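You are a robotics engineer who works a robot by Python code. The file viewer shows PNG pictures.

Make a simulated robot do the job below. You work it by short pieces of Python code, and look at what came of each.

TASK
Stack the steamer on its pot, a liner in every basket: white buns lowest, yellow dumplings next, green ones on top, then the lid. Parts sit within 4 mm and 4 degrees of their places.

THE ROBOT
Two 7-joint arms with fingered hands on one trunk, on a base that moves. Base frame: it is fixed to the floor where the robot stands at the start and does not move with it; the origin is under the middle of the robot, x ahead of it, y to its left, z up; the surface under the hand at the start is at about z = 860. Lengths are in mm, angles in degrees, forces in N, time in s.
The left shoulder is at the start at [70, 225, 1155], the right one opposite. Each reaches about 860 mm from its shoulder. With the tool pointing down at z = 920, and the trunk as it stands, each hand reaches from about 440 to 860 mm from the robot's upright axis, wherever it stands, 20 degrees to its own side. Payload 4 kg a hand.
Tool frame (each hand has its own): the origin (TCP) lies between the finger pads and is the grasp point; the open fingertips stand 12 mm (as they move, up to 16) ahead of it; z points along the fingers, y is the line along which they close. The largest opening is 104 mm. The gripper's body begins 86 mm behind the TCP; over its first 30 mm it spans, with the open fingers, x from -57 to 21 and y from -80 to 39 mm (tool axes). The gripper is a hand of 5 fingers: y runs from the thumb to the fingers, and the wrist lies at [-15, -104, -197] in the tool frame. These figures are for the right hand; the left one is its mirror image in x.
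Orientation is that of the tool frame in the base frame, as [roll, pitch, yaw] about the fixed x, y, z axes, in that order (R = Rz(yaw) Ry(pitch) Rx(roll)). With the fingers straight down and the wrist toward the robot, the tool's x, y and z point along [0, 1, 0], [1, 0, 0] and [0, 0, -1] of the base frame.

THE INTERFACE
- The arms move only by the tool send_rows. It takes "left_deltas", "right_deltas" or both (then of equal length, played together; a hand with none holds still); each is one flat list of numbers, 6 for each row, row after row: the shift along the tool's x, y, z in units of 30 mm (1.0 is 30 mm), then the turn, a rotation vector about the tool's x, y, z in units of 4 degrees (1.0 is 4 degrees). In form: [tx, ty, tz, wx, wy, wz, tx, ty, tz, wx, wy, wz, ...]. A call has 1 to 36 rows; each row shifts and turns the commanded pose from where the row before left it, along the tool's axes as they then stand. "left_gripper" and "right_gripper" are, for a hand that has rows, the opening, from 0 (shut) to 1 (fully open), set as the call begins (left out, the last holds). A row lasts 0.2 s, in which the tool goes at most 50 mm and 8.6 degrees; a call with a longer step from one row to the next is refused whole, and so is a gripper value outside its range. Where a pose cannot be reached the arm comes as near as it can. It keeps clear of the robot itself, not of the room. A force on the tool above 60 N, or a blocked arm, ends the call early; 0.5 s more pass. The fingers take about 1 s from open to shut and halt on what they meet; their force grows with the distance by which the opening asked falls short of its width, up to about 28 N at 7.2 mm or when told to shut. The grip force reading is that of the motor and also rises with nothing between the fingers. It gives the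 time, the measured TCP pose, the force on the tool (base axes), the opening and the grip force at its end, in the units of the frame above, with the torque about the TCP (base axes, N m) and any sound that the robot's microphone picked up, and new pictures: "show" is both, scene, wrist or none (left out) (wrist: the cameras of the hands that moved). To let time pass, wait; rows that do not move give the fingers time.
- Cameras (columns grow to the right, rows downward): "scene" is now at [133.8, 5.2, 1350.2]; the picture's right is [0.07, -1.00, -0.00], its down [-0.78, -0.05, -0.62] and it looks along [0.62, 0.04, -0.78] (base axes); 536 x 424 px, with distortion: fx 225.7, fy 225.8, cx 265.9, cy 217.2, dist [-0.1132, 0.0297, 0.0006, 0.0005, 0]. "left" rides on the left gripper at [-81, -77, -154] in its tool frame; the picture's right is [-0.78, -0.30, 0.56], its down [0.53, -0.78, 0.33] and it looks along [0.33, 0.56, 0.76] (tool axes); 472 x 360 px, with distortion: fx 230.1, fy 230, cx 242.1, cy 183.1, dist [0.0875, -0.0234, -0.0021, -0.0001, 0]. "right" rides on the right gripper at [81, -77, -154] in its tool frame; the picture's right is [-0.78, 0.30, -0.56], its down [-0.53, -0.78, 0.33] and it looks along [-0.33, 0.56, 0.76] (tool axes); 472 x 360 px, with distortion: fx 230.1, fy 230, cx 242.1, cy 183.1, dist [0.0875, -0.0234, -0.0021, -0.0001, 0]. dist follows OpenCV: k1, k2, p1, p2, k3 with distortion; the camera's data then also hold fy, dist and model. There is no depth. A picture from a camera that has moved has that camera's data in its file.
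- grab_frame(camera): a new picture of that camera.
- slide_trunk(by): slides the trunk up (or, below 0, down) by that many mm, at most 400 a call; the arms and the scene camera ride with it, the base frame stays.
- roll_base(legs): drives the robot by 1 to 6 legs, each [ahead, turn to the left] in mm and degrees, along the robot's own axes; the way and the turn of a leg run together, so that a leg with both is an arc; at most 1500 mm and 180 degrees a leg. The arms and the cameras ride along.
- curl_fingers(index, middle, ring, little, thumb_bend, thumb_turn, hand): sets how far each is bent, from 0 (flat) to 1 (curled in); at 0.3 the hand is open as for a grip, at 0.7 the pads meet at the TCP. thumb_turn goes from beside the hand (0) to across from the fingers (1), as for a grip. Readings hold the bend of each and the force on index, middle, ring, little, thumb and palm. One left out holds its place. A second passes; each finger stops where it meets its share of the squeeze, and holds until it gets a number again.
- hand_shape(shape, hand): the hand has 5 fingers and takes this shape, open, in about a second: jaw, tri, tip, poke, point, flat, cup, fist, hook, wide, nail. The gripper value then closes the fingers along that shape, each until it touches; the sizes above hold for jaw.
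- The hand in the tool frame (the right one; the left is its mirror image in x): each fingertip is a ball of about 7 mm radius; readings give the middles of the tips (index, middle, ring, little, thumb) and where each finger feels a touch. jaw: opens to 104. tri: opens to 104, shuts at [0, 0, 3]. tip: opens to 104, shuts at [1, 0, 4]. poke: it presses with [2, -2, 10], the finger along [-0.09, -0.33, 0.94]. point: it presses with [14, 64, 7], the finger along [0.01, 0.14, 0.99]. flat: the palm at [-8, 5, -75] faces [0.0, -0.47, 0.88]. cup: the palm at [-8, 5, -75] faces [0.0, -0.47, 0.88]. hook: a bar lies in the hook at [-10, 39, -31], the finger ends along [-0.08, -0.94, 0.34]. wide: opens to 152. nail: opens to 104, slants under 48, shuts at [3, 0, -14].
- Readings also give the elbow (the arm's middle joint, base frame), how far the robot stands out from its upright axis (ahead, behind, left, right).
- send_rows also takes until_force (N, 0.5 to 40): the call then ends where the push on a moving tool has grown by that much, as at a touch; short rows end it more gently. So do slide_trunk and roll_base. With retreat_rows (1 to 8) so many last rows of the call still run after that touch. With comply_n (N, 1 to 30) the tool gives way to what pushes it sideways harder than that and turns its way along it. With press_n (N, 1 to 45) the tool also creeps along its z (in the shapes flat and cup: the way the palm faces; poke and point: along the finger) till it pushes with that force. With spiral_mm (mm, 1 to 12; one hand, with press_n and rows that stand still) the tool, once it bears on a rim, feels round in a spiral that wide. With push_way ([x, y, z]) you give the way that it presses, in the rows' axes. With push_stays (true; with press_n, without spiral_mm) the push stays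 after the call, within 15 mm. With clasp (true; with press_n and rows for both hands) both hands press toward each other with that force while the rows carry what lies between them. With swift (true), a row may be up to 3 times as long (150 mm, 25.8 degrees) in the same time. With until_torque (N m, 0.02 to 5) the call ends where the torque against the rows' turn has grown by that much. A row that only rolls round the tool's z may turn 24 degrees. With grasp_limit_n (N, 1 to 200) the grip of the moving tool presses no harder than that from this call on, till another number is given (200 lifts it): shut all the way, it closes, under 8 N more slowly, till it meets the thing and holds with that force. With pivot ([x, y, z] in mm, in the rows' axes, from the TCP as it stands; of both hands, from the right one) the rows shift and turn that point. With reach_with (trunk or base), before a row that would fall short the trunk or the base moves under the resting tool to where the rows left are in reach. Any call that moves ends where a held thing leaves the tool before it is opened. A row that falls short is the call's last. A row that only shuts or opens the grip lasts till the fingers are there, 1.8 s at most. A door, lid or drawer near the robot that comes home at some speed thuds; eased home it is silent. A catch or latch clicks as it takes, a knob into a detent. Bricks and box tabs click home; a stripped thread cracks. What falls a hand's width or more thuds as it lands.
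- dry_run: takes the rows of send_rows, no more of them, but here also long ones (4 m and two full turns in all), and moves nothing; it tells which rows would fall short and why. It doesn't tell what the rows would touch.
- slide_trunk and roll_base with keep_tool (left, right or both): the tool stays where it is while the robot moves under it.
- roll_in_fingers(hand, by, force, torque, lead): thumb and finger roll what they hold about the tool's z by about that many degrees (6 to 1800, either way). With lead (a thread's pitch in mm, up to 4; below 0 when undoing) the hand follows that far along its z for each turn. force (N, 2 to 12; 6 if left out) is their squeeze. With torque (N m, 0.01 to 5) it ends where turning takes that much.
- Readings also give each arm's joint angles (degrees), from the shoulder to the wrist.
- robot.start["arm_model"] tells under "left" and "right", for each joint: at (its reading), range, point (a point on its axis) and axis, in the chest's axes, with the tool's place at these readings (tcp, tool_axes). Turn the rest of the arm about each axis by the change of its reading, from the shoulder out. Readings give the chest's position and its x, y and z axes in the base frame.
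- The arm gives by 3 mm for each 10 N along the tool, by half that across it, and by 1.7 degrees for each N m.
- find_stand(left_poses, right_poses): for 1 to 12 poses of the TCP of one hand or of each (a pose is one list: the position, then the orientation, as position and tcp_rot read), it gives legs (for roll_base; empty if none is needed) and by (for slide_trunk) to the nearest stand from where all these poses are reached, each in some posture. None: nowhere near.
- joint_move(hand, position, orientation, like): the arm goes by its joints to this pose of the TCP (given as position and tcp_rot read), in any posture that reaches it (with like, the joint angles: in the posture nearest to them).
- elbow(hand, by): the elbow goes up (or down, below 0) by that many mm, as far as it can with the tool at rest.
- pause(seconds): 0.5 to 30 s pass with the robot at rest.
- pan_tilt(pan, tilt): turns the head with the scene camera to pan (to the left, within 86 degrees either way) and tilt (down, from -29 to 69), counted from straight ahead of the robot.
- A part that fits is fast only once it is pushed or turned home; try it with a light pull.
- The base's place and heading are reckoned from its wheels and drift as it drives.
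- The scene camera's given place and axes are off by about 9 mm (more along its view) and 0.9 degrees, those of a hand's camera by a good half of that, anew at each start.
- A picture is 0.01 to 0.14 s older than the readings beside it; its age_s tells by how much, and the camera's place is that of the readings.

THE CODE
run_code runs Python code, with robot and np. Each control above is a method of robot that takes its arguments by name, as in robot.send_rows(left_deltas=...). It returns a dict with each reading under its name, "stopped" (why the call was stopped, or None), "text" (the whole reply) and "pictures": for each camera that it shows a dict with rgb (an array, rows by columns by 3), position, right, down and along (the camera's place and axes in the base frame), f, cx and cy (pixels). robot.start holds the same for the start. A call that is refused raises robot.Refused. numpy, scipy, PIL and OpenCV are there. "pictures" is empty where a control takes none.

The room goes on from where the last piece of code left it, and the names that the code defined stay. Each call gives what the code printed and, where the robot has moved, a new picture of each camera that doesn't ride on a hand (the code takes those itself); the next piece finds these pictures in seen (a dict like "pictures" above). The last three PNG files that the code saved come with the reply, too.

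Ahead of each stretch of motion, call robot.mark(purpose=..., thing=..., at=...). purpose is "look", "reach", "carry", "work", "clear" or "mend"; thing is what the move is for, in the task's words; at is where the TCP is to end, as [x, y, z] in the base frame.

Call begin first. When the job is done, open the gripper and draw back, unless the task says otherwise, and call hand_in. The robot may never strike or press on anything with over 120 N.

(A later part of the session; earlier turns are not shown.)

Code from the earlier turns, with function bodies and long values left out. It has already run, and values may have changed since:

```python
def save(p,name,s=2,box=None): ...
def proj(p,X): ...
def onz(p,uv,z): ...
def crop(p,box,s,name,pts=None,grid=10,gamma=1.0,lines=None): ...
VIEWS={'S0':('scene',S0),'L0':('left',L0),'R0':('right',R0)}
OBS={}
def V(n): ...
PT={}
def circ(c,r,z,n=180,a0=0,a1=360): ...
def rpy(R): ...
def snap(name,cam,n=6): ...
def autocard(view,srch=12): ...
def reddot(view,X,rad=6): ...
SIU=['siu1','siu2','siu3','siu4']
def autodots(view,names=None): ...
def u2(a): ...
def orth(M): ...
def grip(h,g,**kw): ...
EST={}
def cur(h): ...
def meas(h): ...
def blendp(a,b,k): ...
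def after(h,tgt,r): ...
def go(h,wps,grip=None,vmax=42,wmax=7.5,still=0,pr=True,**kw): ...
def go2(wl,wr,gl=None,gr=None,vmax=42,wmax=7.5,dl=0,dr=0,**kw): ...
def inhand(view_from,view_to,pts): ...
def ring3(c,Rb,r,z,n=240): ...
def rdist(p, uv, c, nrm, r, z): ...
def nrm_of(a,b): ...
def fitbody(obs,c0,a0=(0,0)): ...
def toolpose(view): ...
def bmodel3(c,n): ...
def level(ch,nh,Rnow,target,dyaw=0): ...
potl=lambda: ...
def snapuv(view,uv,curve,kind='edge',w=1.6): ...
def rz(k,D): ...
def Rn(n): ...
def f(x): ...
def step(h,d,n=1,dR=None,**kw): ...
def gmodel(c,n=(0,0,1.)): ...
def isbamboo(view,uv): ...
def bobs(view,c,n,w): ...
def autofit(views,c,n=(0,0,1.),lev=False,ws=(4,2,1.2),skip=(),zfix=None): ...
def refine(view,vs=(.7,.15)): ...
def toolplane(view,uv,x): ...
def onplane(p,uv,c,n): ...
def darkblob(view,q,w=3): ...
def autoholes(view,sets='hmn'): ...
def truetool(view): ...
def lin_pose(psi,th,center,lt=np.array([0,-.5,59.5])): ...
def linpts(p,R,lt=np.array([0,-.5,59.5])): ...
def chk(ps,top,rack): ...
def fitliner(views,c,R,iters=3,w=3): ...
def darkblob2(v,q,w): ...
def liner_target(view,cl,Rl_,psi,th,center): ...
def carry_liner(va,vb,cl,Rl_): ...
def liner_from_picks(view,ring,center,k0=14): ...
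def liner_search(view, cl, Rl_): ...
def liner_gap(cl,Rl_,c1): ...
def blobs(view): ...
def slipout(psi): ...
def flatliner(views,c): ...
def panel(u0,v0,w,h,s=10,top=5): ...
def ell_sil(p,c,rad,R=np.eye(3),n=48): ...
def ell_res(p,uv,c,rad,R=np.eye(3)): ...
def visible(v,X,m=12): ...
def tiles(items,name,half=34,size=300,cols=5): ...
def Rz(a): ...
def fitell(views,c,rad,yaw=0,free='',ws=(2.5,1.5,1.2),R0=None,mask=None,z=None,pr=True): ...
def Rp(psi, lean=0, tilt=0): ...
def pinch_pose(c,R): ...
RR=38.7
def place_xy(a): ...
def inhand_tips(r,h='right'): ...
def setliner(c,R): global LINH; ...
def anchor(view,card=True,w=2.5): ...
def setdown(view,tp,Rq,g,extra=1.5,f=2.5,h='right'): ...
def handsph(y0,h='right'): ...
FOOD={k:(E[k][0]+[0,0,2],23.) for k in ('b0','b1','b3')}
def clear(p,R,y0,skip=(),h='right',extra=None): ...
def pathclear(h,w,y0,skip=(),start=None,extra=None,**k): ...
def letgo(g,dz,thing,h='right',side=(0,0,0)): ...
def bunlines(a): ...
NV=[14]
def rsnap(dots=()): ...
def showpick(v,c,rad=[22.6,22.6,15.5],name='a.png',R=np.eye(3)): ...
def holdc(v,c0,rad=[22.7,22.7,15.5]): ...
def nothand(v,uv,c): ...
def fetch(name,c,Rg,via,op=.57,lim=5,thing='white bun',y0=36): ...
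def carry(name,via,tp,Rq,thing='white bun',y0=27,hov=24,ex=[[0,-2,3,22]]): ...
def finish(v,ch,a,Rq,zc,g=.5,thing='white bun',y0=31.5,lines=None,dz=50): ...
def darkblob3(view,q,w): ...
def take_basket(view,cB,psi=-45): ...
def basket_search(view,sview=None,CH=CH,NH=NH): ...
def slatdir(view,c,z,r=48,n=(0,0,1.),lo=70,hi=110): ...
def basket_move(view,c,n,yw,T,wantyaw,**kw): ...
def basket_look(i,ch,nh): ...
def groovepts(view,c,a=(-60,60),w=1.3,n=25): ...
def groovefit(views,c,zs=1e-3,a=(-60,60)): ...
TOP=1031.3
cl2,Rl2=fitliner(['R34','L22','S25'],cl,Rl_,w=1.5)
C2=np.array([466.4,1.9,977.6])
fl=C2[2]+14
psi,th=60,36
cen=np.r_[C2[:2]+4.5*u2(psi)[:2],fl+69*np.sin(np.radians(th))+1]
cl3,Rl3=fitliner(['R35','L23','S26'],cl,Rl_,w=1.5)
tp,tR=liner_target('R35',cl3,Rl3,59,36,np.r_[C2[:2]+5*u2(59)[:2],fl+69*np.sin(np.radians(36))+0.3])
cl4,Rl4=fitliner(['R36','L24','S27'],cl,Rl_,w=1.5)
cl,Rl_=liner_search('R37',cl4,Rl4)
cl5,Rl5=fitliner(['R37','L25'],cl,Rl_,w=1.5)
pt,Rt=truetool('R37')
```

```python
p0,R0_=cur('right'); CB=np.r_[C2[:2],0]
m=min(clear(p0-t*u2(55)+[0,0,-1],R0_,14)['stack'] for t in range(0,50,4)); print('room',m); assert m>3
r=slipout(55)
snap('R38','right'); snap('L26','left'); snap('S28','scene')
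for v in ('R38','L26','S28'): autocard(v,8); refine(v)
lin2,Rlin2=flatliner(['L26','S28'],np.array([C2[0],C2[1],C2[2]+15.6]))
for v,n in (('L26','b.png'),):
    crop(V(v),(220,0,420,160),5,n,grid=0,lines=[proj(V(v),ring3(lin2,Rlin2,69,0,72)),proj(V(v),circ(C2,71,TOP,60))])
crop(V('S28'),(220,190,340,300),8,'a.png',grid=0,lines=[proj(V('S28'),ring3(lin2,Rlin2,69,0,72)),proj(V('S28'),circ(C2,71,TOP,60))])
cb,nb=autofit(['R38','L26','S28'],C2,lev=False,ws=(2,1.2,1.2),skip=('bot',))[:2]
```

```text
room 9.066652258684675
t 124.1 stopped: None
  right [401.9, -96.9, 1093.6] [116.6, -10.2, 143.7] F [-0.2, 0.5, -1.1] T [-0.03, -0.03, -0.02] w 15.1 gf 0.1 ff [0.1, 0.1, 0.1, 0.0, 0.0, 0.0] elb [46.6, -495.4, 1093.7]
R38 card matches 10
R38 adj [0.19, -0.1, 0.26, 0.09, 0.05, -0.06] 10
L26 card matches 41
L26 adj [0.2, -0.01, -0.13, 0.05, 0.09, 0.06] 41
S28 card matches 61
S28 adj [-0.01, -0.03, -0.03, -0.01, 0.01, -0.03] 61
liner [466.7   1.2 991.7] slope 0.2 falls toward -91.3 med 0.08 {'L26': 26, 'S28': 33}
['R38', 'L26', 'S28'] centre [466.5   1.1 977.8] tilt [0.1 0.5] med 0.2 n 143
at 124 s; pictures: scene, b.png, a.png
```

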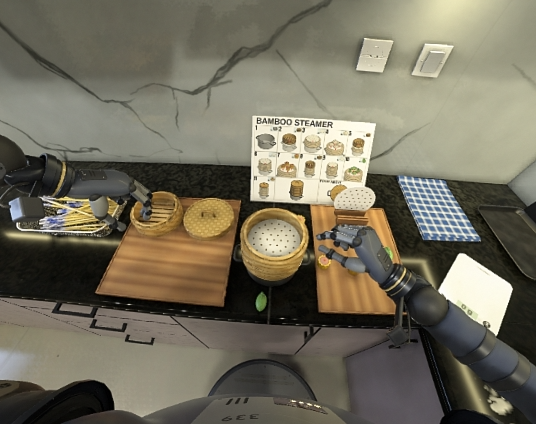

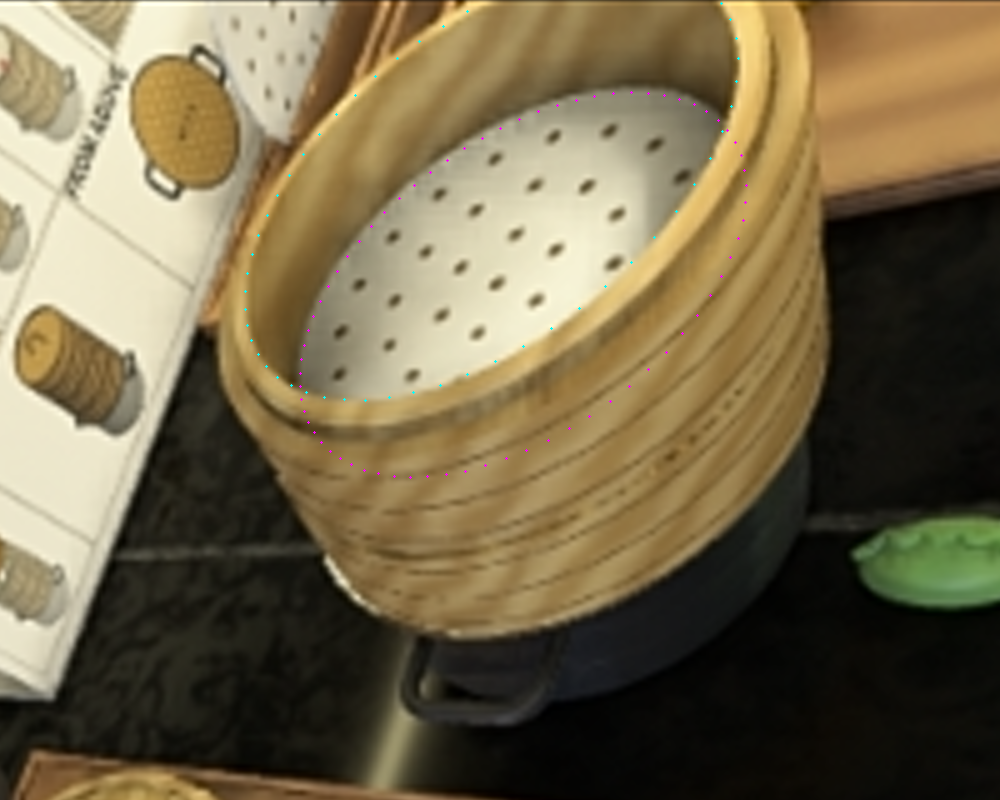

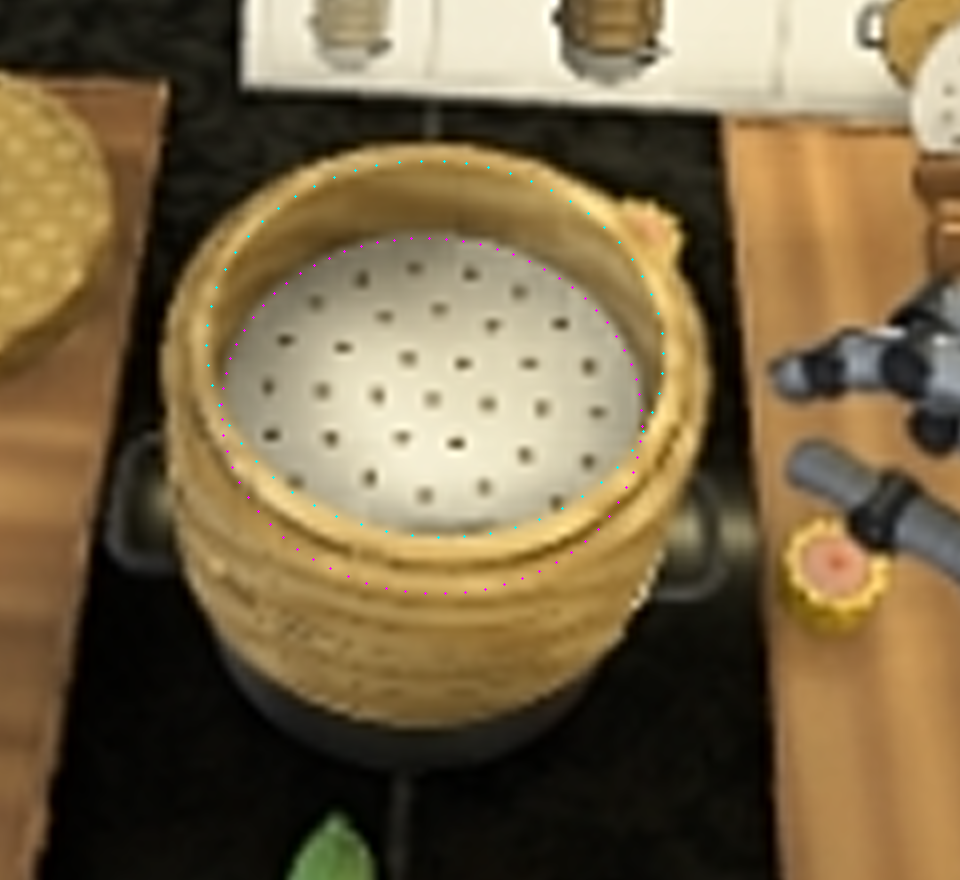

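```python
setliner(lin2,Rlin2); ZL=lin2[2]+1.6; CB=np.array([467.2,1.8,0]); TOP=1031.0
print({k:PT[k] for k in SIU})
its=[]
for k in SIU:
    X=PT[k]-[0,0,14]; c=[]
    for v in VIEWS:
        if v[0]!='S' and visible(v,X,25): c.append((np.linalg.norm(V(v)['position']-X),v))
    c.sort(); print(k,[(round(d),v) for d,v in c[:14]])
    for d,v in c[:5]: its.append((v,X,None))
tiles(its,'a.png',half=32,size=260,cols=5)
```

```text
{'siu1': array([626.6, -84.6, 890. ]), 'siu2': array([ 469.3, -154.2,  897.6]), 'siu3': array([ 455.7, -246.3,  897.8]), 'siu4': array([ 352. , -383.5,  897.6])}
siu1 [(198, 'R28'), (210, 'R27'), (210, 'R26'), (210, 'R25'), (211, 'R24'), (315, 'R2'), (349, 'R1'), (356, 'R30'), (370, 'R29'), (386, 'R13'), (387, 'R31'), (403, 'R12'), (417, 'R11'), (417, 'R10')]
siu2 [(266, 'R11'), (267, 'R10'), (298, 'R9'), (325, 'R20'), (368, 'L6'), (370, 'L5'), (381, 'L4'), (389, 'L20'), (395, 'L19'), (408, 'L18'), (417, 'L17'), (418, 'L16'), (630, 'L22'), (630, 'L25')]
siu3 [(252, 'R20'), (255, 'R11'), (255, 'R10'), (287, 'R9'), (426, 'L6'), (428, 'L5'), (437, 'L4'), (443, 'L20'), (450, 'L19'), (464, 'L18'), (471, 'L16'), (474, 'L17'), (495, 'R0')]
siu4 [(166, 'R20'), (491, 'R0')]
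at 124 s; pictures: a.png
```

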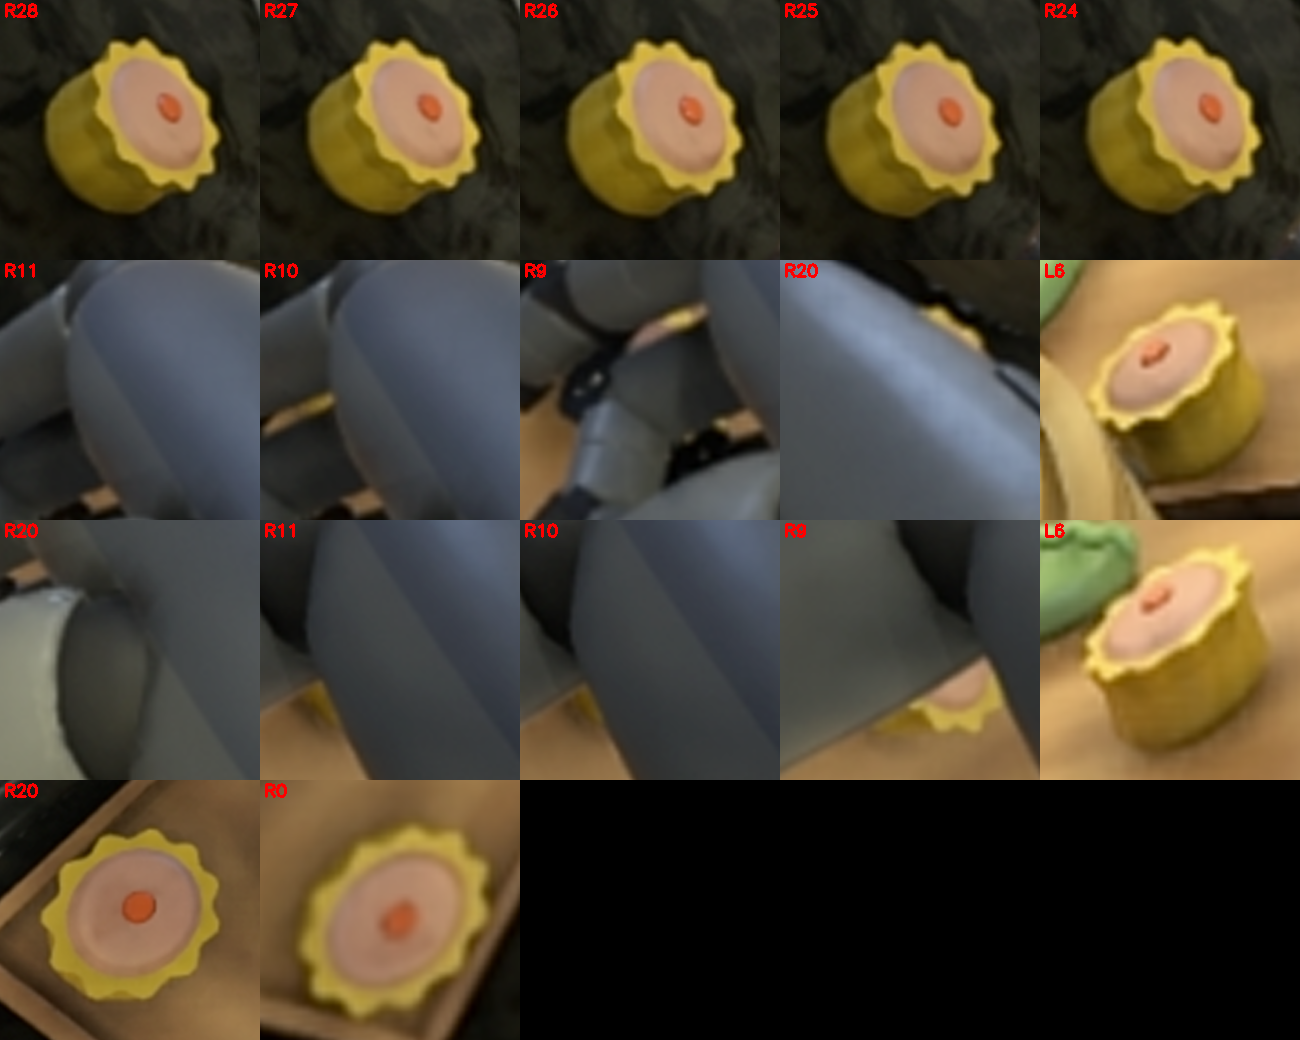

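```python
def siul(dot,n=np.array([0,0,1.])):
    Rb=Rn(n); f=lambda r,z,k:dot+(circ([0,0],r,z,k))@Rb.T
    return [f(16.5,-29.3,36),f(20,-5,36),f(2.8,0,10),f(15,-4.5,30)]
its=[(v,PT[k]-[0,0,14],siul(PT[k])) for v,k in (('R28','siu1'),('R2','siu1'),('R30','siu1'),('R20','siu4'),('L6','siu3'),('L6','siu2'))]
tiles(its,'a.png',half=32,size=420,cols=3)
```

```text
at 124 s; pictures: a.png
```

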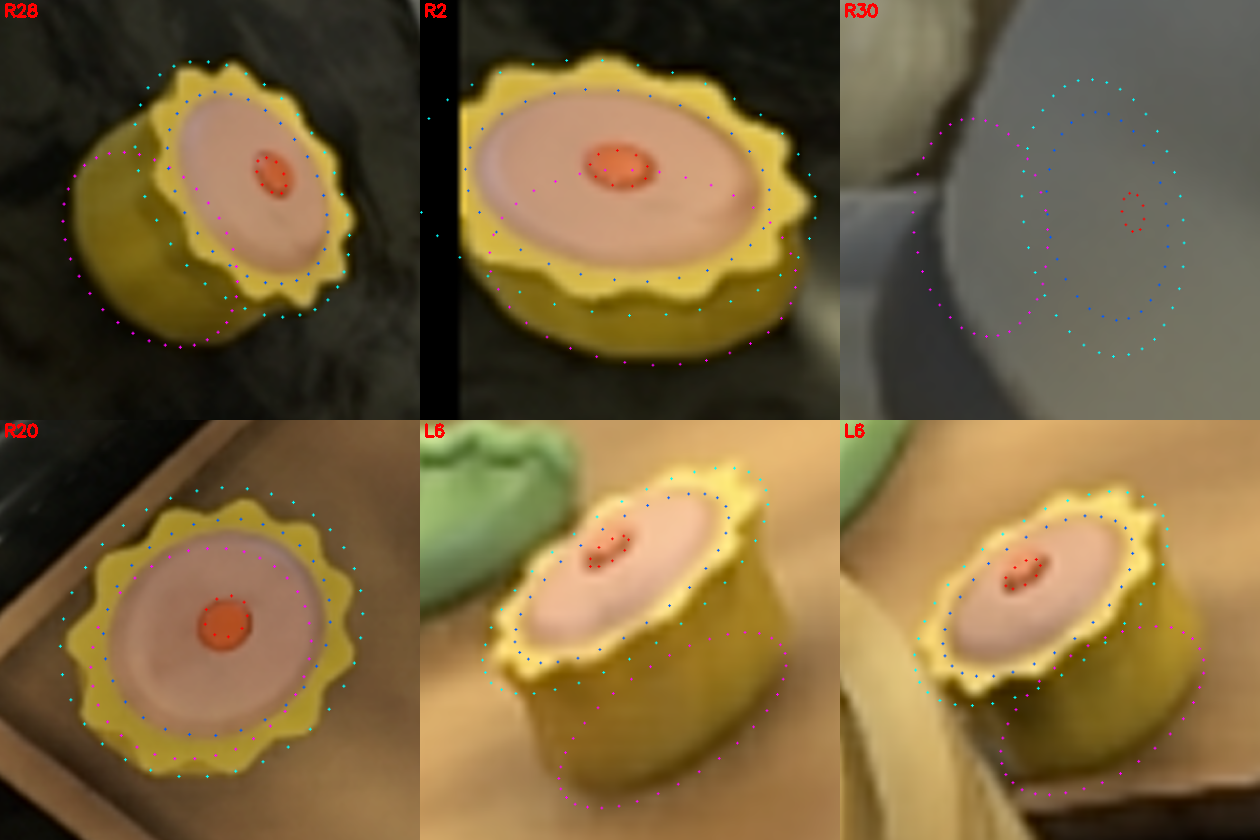

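```python
for k in SIU: FOOD[k]=(PT[k]-[0,0,15.5],22.)
HZ=14.5   # pinch height over the floor
def siuc(k): return PT[k]-[0,0,29.3-HZ]
for k in SIU:
    print(k)
    for ln in (10,0,-11):
        out=[]
        for psi in range(0,151,15):
            R=Rp(psi,ln); g=pinch_pose(siuc(k),R)
            m={}
            for dz in (0,20,45,90,140):
                for kk,v in clear(g+[0,0,dz],R,31,(k,)).items(): m[kk]=min(m.get(kk,1e9),v)
            kk=min(m,key=m.get); out.append('%d:%d%s'%(psi,m[kk],kk[:2]))
        print('  lean',ln,' '.join(out))
print('places')
for a,opts in ((135,[(45,10),(45,0),(60,10),(75,10)]),(45,[(135,-12),(135,0),(120,-12),(105,-12),(90,-12),(90,0)]),(225,[(132,10),(132,0),(120,10),(105,10),(90,10)]),(315,[(45,-11),(45,0),(60,-11),(75,-11),(90,-11)])):
    ex={'p%d'%b:(place_xy(b)+[0,0,ZL+14],21.) for b in (45,135,225,315) if b!=a}; FOOD.update(ex)
    o=[]
    for psi,ln in opts:
        R=Rp(psi,ln); g=pinch_pose(place_xy(a)+[0,0,ZL+HZ],R); m=clear(g,R,28); kk=min(m,key=m.get); o.append('(%d,%d):%.1f %s'%(psi,ln,m[kk],kk))
    for k in ex: FOOD.pop(k)
    print(a,' | '.join(o))
```

```text
siu1
  lean 10 0:-12st 15:-12st 30:-4st 45:13st 60:34li 75:32li 90:31li 105:41li 120:50st 135:42ca 150:36ca
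  lean 0 0:-24st 15:-24st 30:-24st 45:-16st 60:10st 75:39st 90:43li 105:41li 120:45st 135:40st 150:32li
  lean -11 0:-27st 15:-11st 30:-4st 45:-24st 60:-10st 75:23st 90:50st 105:47st 120:41li 135:38st 150:21li
siu2
  lean 10 0:20st 15:32ha 30:21ha 45:9ha 60:0ha 75:-5ha 90:-7ha 105:-6ha 120:-3ha 135:-8ha 150:-8ha
  lean 0 0:-4st 15:23st 30:15ha 45:3ha 60:-3ha 75:-7ha 90:-7ha 105:-5ha 120:0ha 135:0ha 150:0ha
  lean -11 0:-24st 15:9st 30:7ha 45:-1ha 60:-6ha 75:-8ha 90:-7ha 105:-3ha 120:4ha 135:6ha 150:9ha
siu3
  lean 10 0:24g2 15:22g2 30:21g2 45:26g2 60:29g2 75:26si 90:26si 105:20g2 120:15g2 135:14g2 150:17g2
  lean 0 0:28g1 15:27g1 30:29g1 45:36g1 60:29si 75:26si 90:26si 105:22g2 120:16g2 135:14g2 150:16g2
  lean -11 0:27g1 15:27g1 30:30g1 45:33si 60:27si 75:25si 90:27si 105:23g2 120:17g2 135:14g2 150:15g2
siu4
  lean 10 0:92g3 15:91g3 30:95g3 45:93g3 60:86g3 75:83g3 90:86g3 105:93g3 120:92si 135:94si 150:95g3
  lean 0 0:91g3 15:93g3 30:98g3 45:100g3 60:95g3 75:94g3 90:97g3 105:103g3 120:102si 135:104si 150:98g3
  lean -11 0:90g3 15:94g3 30:99g3 45:99si 60:102si 75:106g3 90:110g3 105:114si 120:114si 135:111g3 150:102g3
places
135 (45,10):8.0 stack | (45,0):5.2 stack | (60,10):0.8 p225 | (75,10):-5.1 p225
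45 (135,-12):8.2 stack | (135,0):4.8 stack | (120,-12):1.2 p315 | (105,-12):-4.8 p315 | (90,-12):-7.2 stack | (90,0):-8.7 stack
225 (132,10):6.5 stack | (132,0):3.8 stack | (120,10):0.7 stack | (105,10):-5.5 stack | (90,10):-8.4 stack
315 (45,-11):7.9 stack | (45,0):4.8 stack | (60,-11):0.6 stack | (75,-11):-5.5 stack | (90,-11):-8.3 stack
at 124 s; pictures: none, as the robot has not moved
```

```python
HZ=16.0
EST['right']=blendp(EST['right'],truetool('R38'),.6)
Rg=Rp(35,10); c=siuc('siu2')
via=[([425,-165,1045],Rp(42,4,28)),(pinch_pose(c,Rg)+[-6,-6,85],Rg)]
r=fetch('siu2',c,Rg,via,op=.46,lim=5,thing='yellow dumpling',y0=31)
NV[0]=38
def rs0():
    NV[0]+=1; v='R%d'%NV[0]; snap(v,'right',4); autocard(v,8); refine(v); return v
v=rs0(); pt,Rt=truetool(v); print(pt,rpy(Rt),Rt.T@(c-pt))
crop(V(v),(160,150,320,300),6,'a.png',grid=20,lines=[proj(V(v),l) for l in siul(PT['siu2'])],gamma=.75)
```

```text
14 rows; nearest [('handle', (17.6, 13)), ('g1', (36.4, 13)), ('siu3', (39.5, 13)), ('stack', (42.8, 11))]
t 127.3 stopped: None
  right [471.1, -154.7, 887.2] [-179.9, -10.1, 125.2] F [0.3, 0.0, -0.6] T [0.0, 0.01, 0.01] w 47.5 gf 0.1 ff [0.0, 0.1, 0.0, 0.0, 0.1, 0.0] elb [220.7, -484.9, 1150.4]
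t 128.8 stopped: None
  right [471.3, -154.7, 887.4] [180.0, -10.1, 125.2] F [-0.4, -1.2, 0.2] T [-0.03, -0.01, 0.02] w 28.9 gf 4.4 ff [4.6, 0.0, 0.0, 0.0, 4.7, 0.0] elb [220.7, -484.9, 1150.4]
   right_touch [[1.6, 16.6, 4.0], None, None, None, [0.9, -18.4, 2.9]]
   tips [[-0.7, 21.5, 4.3], [-9.5, -4.3, -51.4], [-25.2, -7.1, -59.9], [-34.9, -7.8, -65.9], [0.1, -23.5, 3.3]]
R39 card matches 9
R39 adj [0.51, -0.3, -0.09, 0.14, 0.14, 0.09] 9
[ 470.8 -154.8  887.2] [179.9 -10.  125.1] [ 0.8 -0.9  3.1]
at 129 s; pictures: scene, a.png
```

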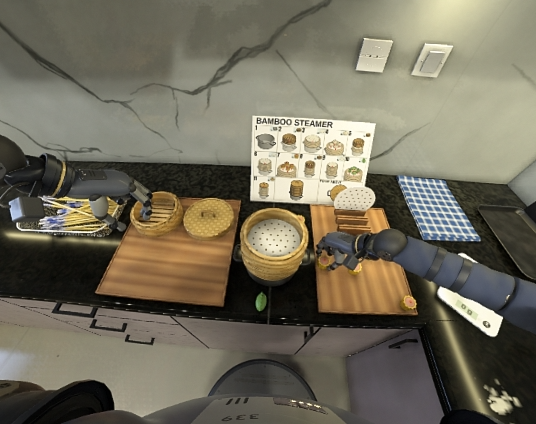

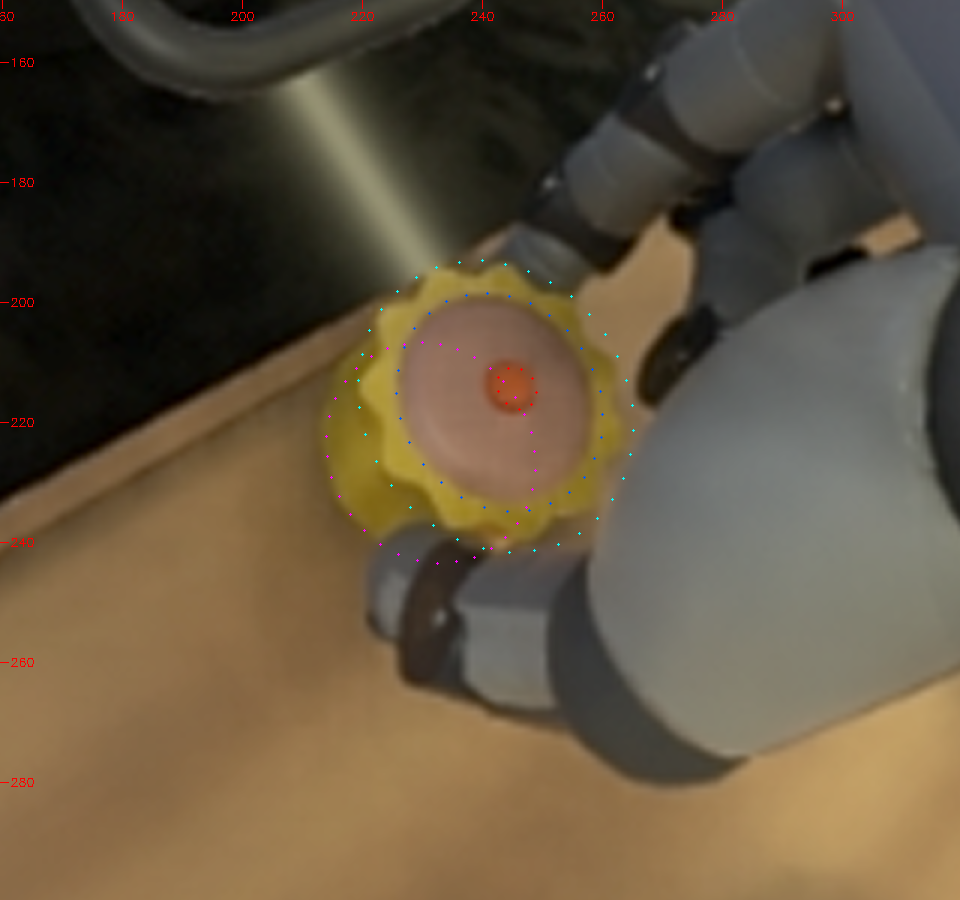

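```python
YAWP=-1.3
def place_xy(a): return CB+RR*u2(a+YAWP)
def siudot(v,X):
    q=reddot(v,X)
    return None if q is None else onz(V(v),q,X[2]).reshape(-1)[:3]
def siuhold(v,ch):
    pt,Rt=truetool(v); c=pt+Rt@ch; d=siudot(v,c+[0,0,29.3-HZ]); print('dot shift',d-c-[0,0,29.3-HZ])
    c2=d-[0,0,29.3-HZ]; 
    crop(V(v),(160,150,320,300),5,'b.png',grid=20,lines=[proj(V(v),l) for l in siul(d)],gamma=.75)
    return Rt.T@(c2-pt)
def siulines(a): return [circ(place_xy(a),18.7,ZL+25.5,40),circ(place_xy(a),3,ZL+29.3,14)]
ch=siuhold(v,Rt.T@(c-pt)); print(ch)
EST['right']=blendp(EST['right'],truetool(v),.6)
Rq=Rp(45,10); tp=place_xy(135)+[0,0,ZL+HZ]-Rq@ch; print(tp)
for k in ('siu2',): PT.pop(k); OBS.pop(k); 
SIU=[k for k in SIU if k in PT]
r=carry('siu2',[([465,-152,1020],Rp(38,10)),([455,-100,1082],Rp(42,10))],tp,Rq,thing='yellow dumpling',y0=23,hov=20,ex=[[0,-1,3,21]])
v=rsnap(); ch2=siuhold(v,ch); print(ch2)
save(V(v),'a.png',2)
```

```text
dot shift [-0.8  0.6 -0. ]
[ 1.8 -1.2  3.3]
[ 443.    29.  1012.2]
12 rows; nearest [('stack', (12.9, 11)), ('handle', (19.3, 0)), ('g1', (38.4, 0)), ('siu3', (43.3, 0))]
t 131.8 stopped: None
  right [442.7, 31.0, 1031.5] [-179.9, -10.3, 135.2] F [-0.9, 0.1, -0.7] T [-0.02, 0.0, 0.01] w 30.4 gf 5.4 ff [4.3, 0.0, 0.1, 0.0, 4.4, 0.0] elb [337.7, -376.4, 1170.6]
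   right_touch [[0.5, 16.7, 4.5], None, None, None, [1.1, -17.6, 2.7]]
R40 card matches 3
R40 adj [1.03, -0.51, 0.26, 0.13, 0.16, -0.02] holes 11 med 0.06
dot shift [-1.3  1.4 -0. ]
[ 3.7 -1.1  3.6]
at 132 s; pictures: scene, b.png, a.png
```

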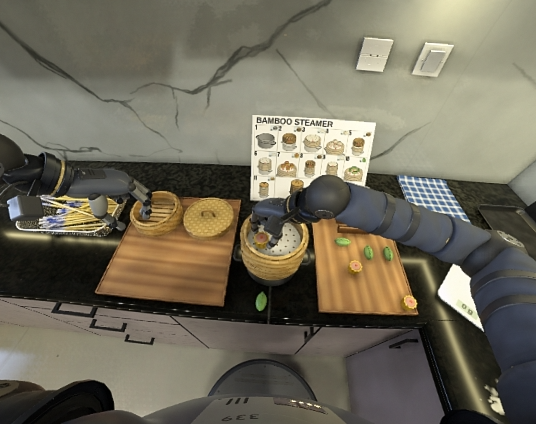

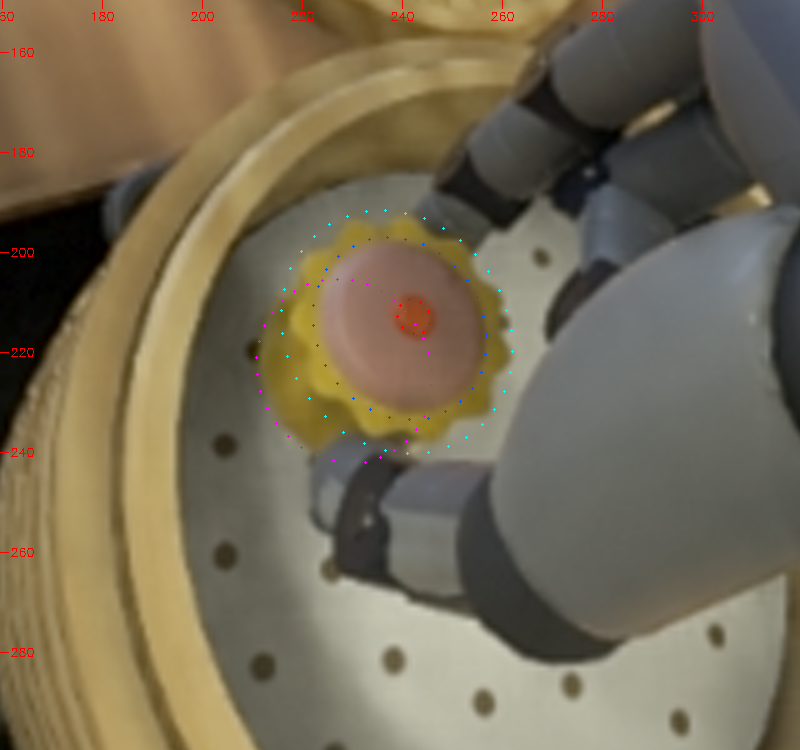

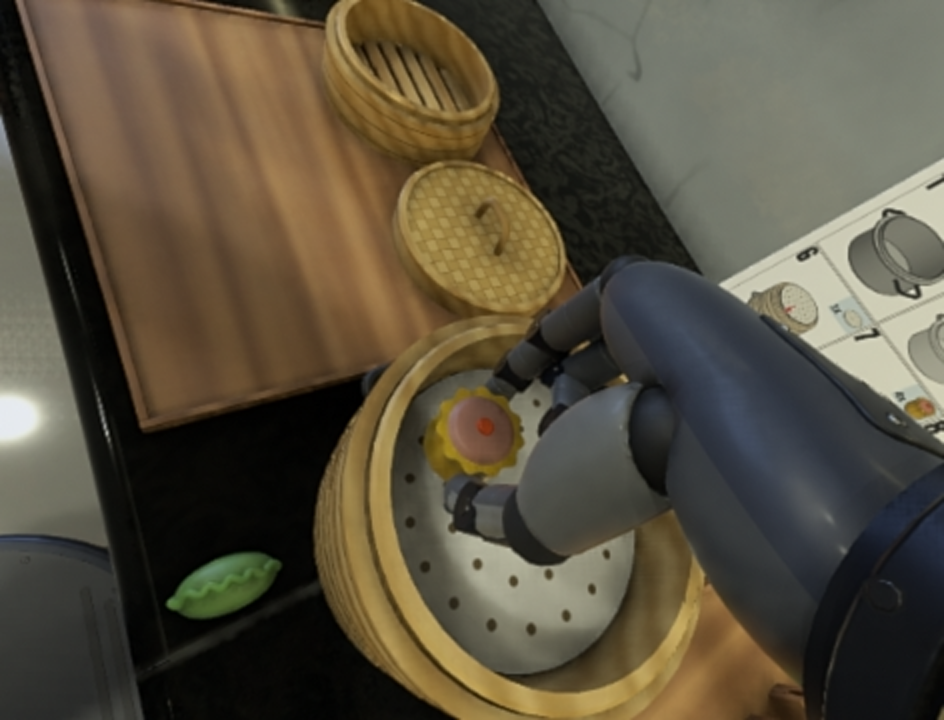

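```python
def siufinish(v,ch,a,Rq,g=.43,dz=50):
    tp=place_xy(a)+[0,0,ZL+HZ]-Rq@ch
    print('room',[(k,round(v_,1)) for k,v_ in sorted(clear(tp,Rq,29).items(),key=lambda a:a[1])[:3]])
    r=setdown(v,tp,Rq,g,extra=1.0)
    v=rsnap(); ch=siuhold(v,ch); pt,Rt=truetool(v); c=pt+Rt@ch; print('at',c,'want',place_xy(a),ZL+HZ,'ch',ch)
    if np.linalg.norm((c-place_xy(a))[:2])<1.8 and c[2]<ZL+HZ+2:
        EST['right']=blendp(EST['right'],(pt,Rt),.7)
        r=letgo(g,dz,'yellow dumpling'); v=rsnap(); EST['right']=blendp(EST['right'],truetool(v),.6)
        crop(V(v),(100,100,380,350),4,'a.png',grid=20,lines=[proj(V(v),l) for l in sum([siulines(b) for b in (45,135,225,315)],[])],gamma=.8)
        FOOD['p%d'%a]=(place_xy(a)+[0,0,ZL+14],21.)
        for b in (45,135,225,315):
            if 'p%d'%b in FOOD:
                d=siudot(v,place_xy(b)+[0,0,ZL+29.3]); print(b,None if d is None else (d-place_xy(b))[:2])
    else: print('NOT RELEASED')
    return v
v=siufinish(v,ch2+[.4,0,0],135,Rq)
```

```text
room [('stack', 9.2), ('handle', 83.1), ('g0', 128.1)]
move [  1.1  -2.6 -18.8]
t 133.2 stopped: None
  right [446.8, 28.1, 1012.1] [-179.9, -10.3, 135.2] F [0.4, -0.6, 1.2] T [-0.03, -0.05, 0.03] w 30.3 gf 5.1 ff [4.4, 0.0, 0.0, 0.0, 4.6, 0.0] elb [336.2, -376.8, 1160.8]
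   right_touch [[1.3, 15.7, 4.1], None, None, None, [1.2, -18.9, 2.7]]
R41 card matches 4
R41 adj [0.07, 0.22, -0.01, 0.09, 0.12, 0.03] holes 10 med 0.07
dot shift [ 0.1 -0.2 -0. ]
at [ 441.6   29.4 1009.2] want [440.5  29.8   0. ] 1009.2749992018735 ch [ 3.9 -1.2  3.6]
opened 43.6 [0.0, 0.0, 0.0, 0.0, 0.1, 0.0] [0.2, -0.3, -0.3]
t 135.9 stopped: None
  right [445.3, 29.0, 1062.0] [-179.9, -10.2, 135.2] F [0.0, -0.3, -0.2] T [0.01, -0.01, 0.02] w 43.6 gf 0.1 ff [0.0, 0.1, 0.0, 0.0, 0.0, 0.0] elb [343.6, -377.6, 1178.2]
R42 card matches 3
R42 adj [0.02, 0.88, 0.51, 0.05, 0.25, -0.06] holes 15 med 0.09
135 [ 0.5 -0.4]
at 136 s; pictures: scene, b.png, a.png
```

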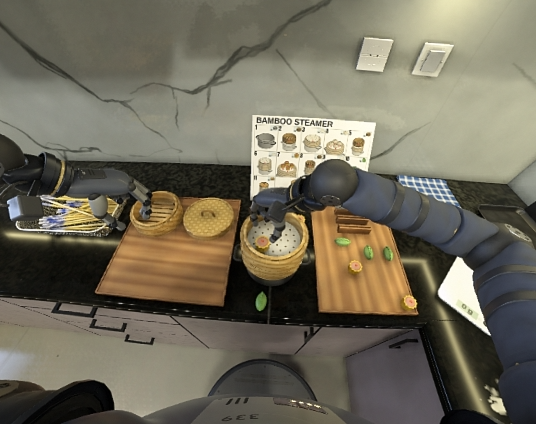

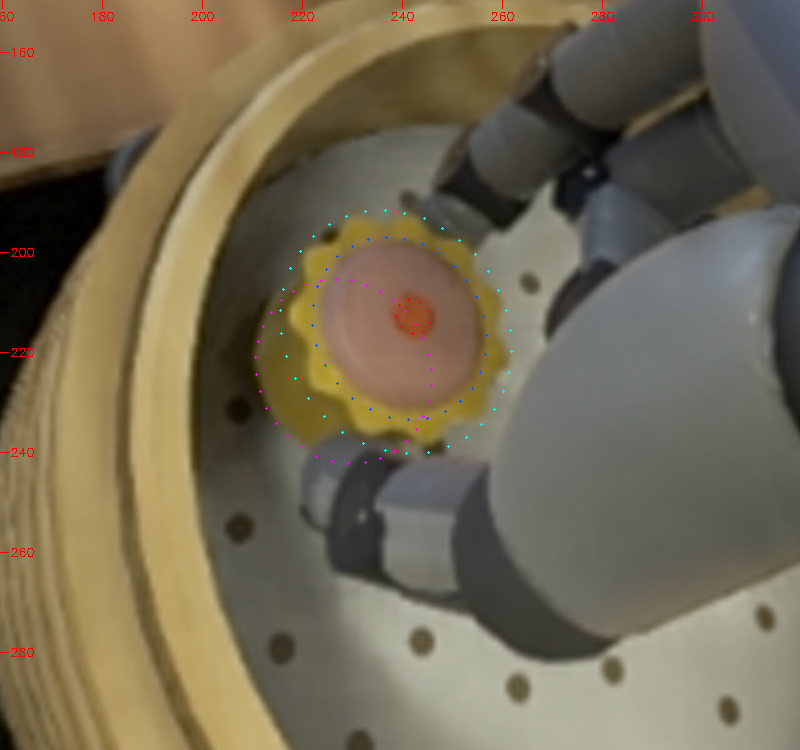

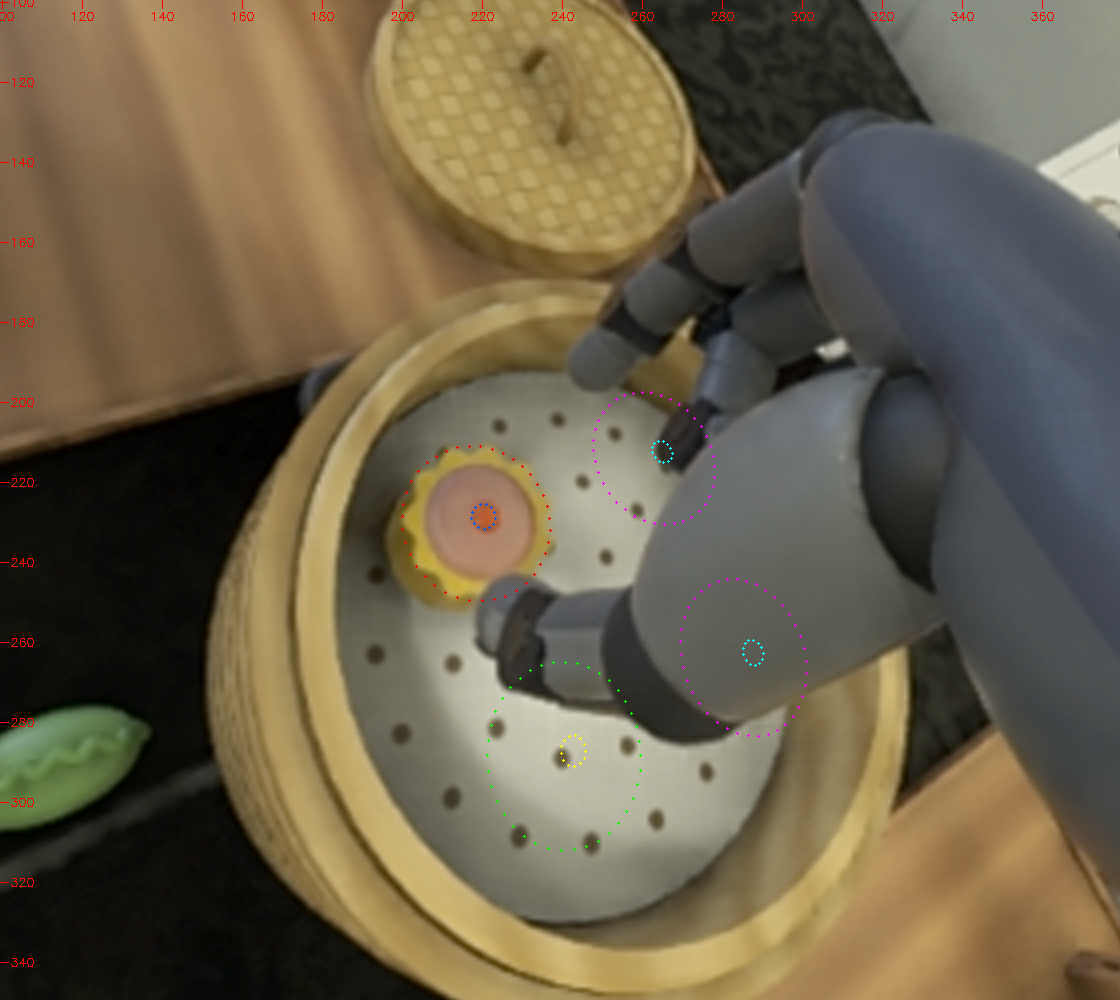

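```python
TIPC=np.array([-.3,-.8,3.3])
Rg=Rp(105,-12); c=siuc('siu1')
via=[([500,-15,1085],Rp(68,2)),([600,-78,1050],Rp(100,-10)),(pinch_pose(c,Rg)+[0,0,85],Rg)]
r=fetch('siu1',c,Rg,via,op=.46,lim=5,thing='yellow dumpling',y0=31)
v=rs0(); pt,Rt=truetool(v); print(pt,rpy(Rt),Rt.T@(c-pt)); ch=siuhold(v,Rt.T@(c-pt)); print(ch)
```

```text
15 rows; nearest [('stack', (24.4, 6)), ('p135', (32.4, 0)), ('liner682', (50.6, 14)), ('card', (73.5, 14))]
t 139.3 stopped: None
  right [625.8, -83.8, 880.5] [-180.0, 12.2, -165.3] F [-1.2, 0.5, -0.2] T [0.01, -0.02, 0.02] w 46.0 gf 0.0 ff [0.0, 0.0, 0.1, 0.0, 0.0, 0.0] elb [350.4, -318.4, 1134.2]
t 140.4 stopped: None
  right [626.0, -83.7, 880.4] [-179.9, 12.2, -165.3] F [-0.4, -0.7, 0.3] T [0.0, 0.01, 0.0] w 29.1 gf 5.3 ff [4.6, 0.0, 0.1, 0.1, 4.5, 0.0] elb [350.4, -318.4, 1134.2]
   right_touch [[-0.4, 16.4, 3.4], None, None, None, [-0.3, -19.9, 2.9]]
   tips [[0.6, 20.5, 3.8], [-7.6, -4.7, -49.7], [-25.2, -6.3, -58.4], [-36.4, -7.8, -64.0], [-0.1, -25.2, 3.4]]
R43 card matches 1
[625.5 -83.4 879.9] [-179.9   12.3 -165.3] [-0.1 -1.5  3.2]
dot shift [ 0.7 -1.4 -0. ]
[-0.3 -3.   3.3]
at 140 s; pictures: scene, b.png
```

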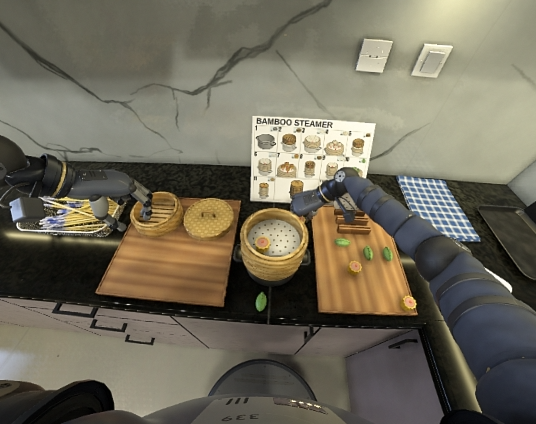

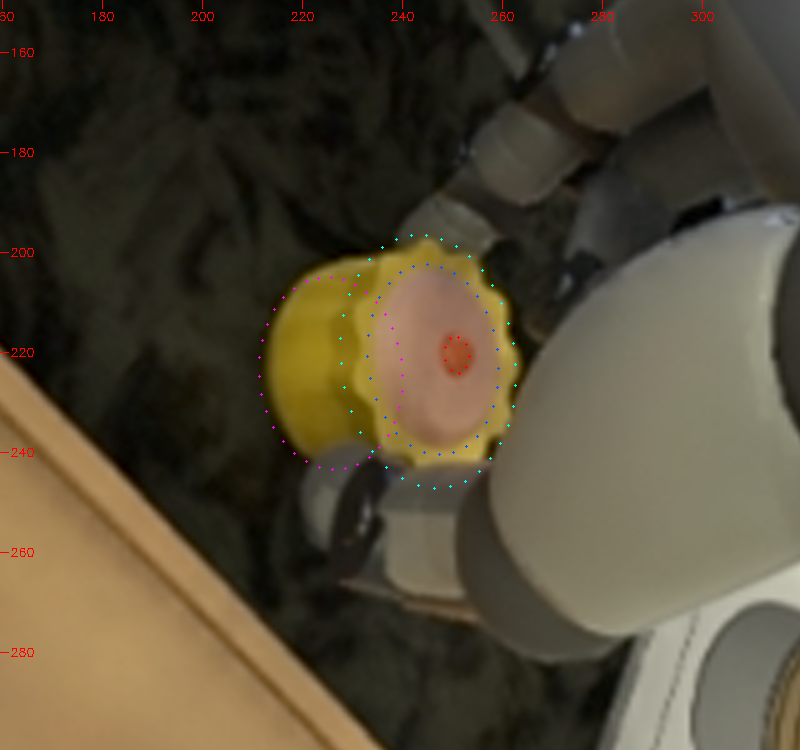

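```python
Rq=Rp(135,-12); tp=place_xy(45)+[0,0,ZL+HZ]-Rq@ch; print(tp)
PT.pop('siu1'); OBS.pop('siu1'); SIU=[k for k in SIU if k in PT]
r=carry('siu1',[([620,-78,1020],Rp(113,-12)),([570,-35,1082],Rp(125,-12))],tp,Rq,thing='yellow dumpling',y0=23,hov=20,ex=[[0,-1,3,21]])
v=rsnap(); ch2=siuhold(v,ch); print(ch2)
save(V(v),'a.png',2)
```

```text
[ 492.3   30.  1012.4]
12 rows; nearest [('stack', (11.5, 11)), ('p135', (15.5, 11)), ('liner682', (52.7, 0)), ('card', (69.1, 0))]
t 143.3 stopped: None
  right [492.4, 30.2, 1032.0] [180.0, 11.9, -134.9] F [-0.4, 0.5, 1.0] T [-0.01, 0.01, -0.01] w 31.0 gf 5.3 ff [5.3, 0.1, 0.0, 0.0, 5.2, 0.1] elb [370.2, -312.9, 1180.3]
   right_touch [[-0.6, 15.0, 3.9], None, None, None, [-0.4, -20.3, 2.8]]
R44 card matches 0
R44 adj [-0.56, -0.88, -0.45, 0.11, 0.08, 0.03] holes 29 med 0.07
dot shift [ 0.4  0.  -0. ]
[-0.6 -3.3  3.4]
at 143 s; pictures: scene, b.png, a.png
```

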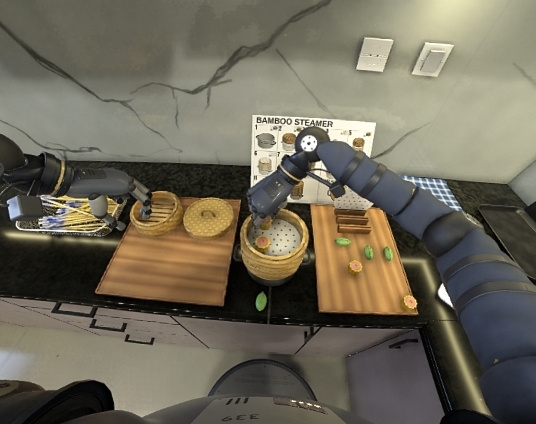

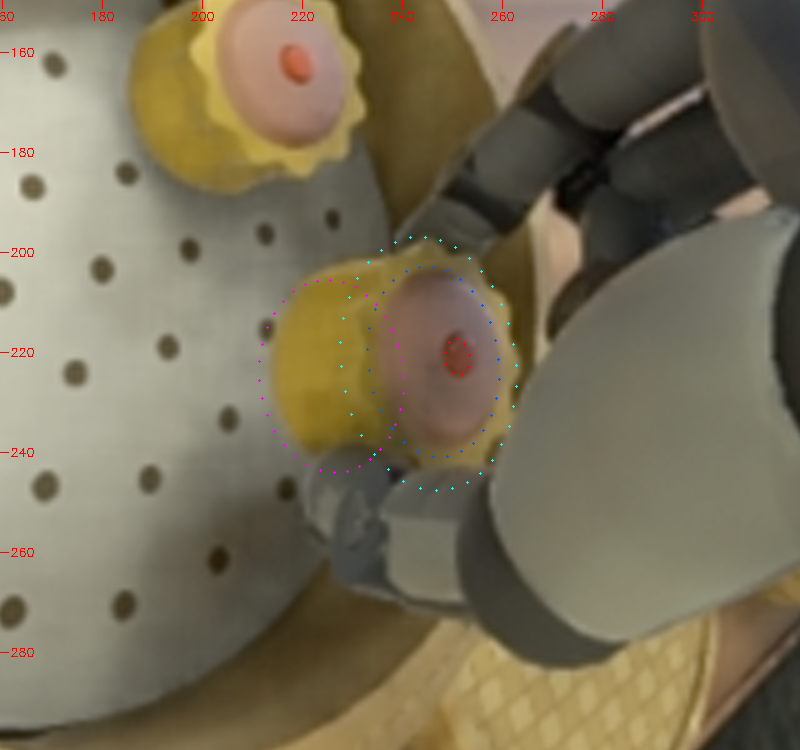

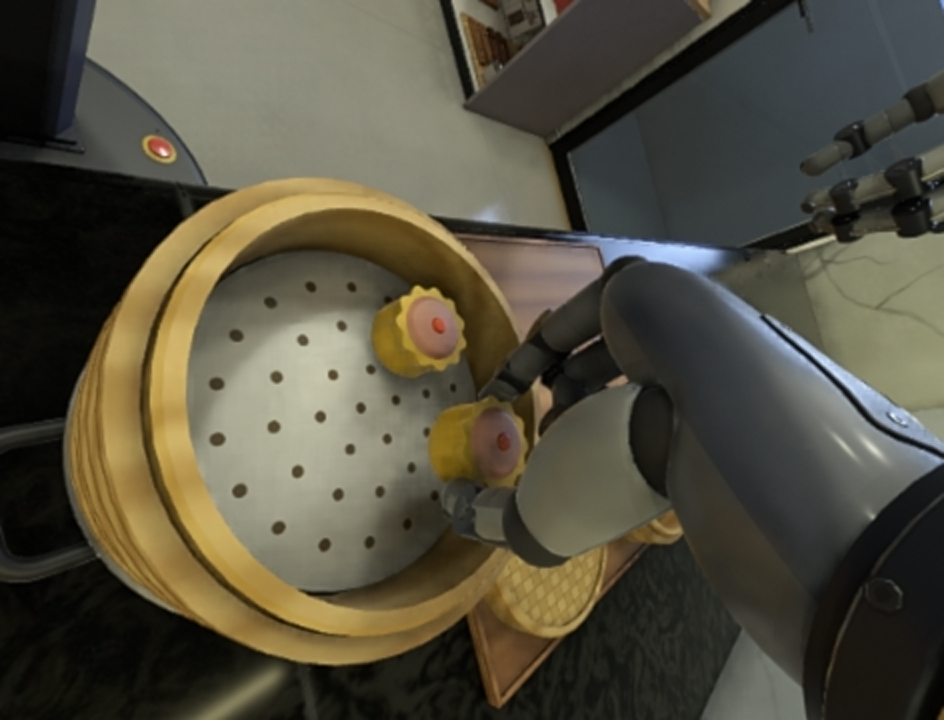

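```python
v=siufinish(v,np.array([-.3,-2.8,3.4]),45,Rq,g=.45)
```

```text
room [('p135', 8.0), ('stack', 9.4), ('handle', 82.6)]
move [  0.9   0.4 -20.2]
t 144.7 stopped: None
  right [493.1, 30.4, 1012.8] [180.0, 11.9, -134.9] F [-0.3, 0.1, 1.0] T [-0.02, -0.02, 0.0] w 30.8 gf 4.9 ff [5.4, 0.1, 0.0, 0.0, 5.4, 0.0] elb [366.8, -313.8, 1174.9]
   right_touch [[-0.1, 15.7, 4.7], None, None, None, [0.2, -19.7, 3.6]]
R45 card matches 0
R45 adj [-0.4, -0.28, -0.87, 0.03, 0.07, 0.04] holes 23 med 0.08
dot shift [ 0.1  0.3 -0. ]
at [ 495.5   28.7 1009.2] want [495.2  28.5   0. ] 1009.2749992018735 ch [-0.5 -2.7  3.5]
opened 46.1 [0.1, 0.1, 0.0, 0.0, 0.1, 0.0] [-0.7, -1.0, 0.4]
t 147.4 stopped: None
  right [492.9, 30.0, 1061.6] [-179.7, 11.7, -134.8] F [0.8, -0.6, -0.2] T [0.01, 0.02, -0.02] w 46.1 gf 0.0 ff [0.0, 0.1, 0.0, 0.1, 0.0, 0.0] elb [375.7, -312.3, 1195.6]
R46 card matches 0
R46 adj [0.07, 0.25, -1.58, 0.06, 0.05, -0.05] holes 27 med 0.06
45 [0.4 0.5]
135 [ 0.9 -0.7]
at 147 s; pictures: scene, b.png, a.png
```

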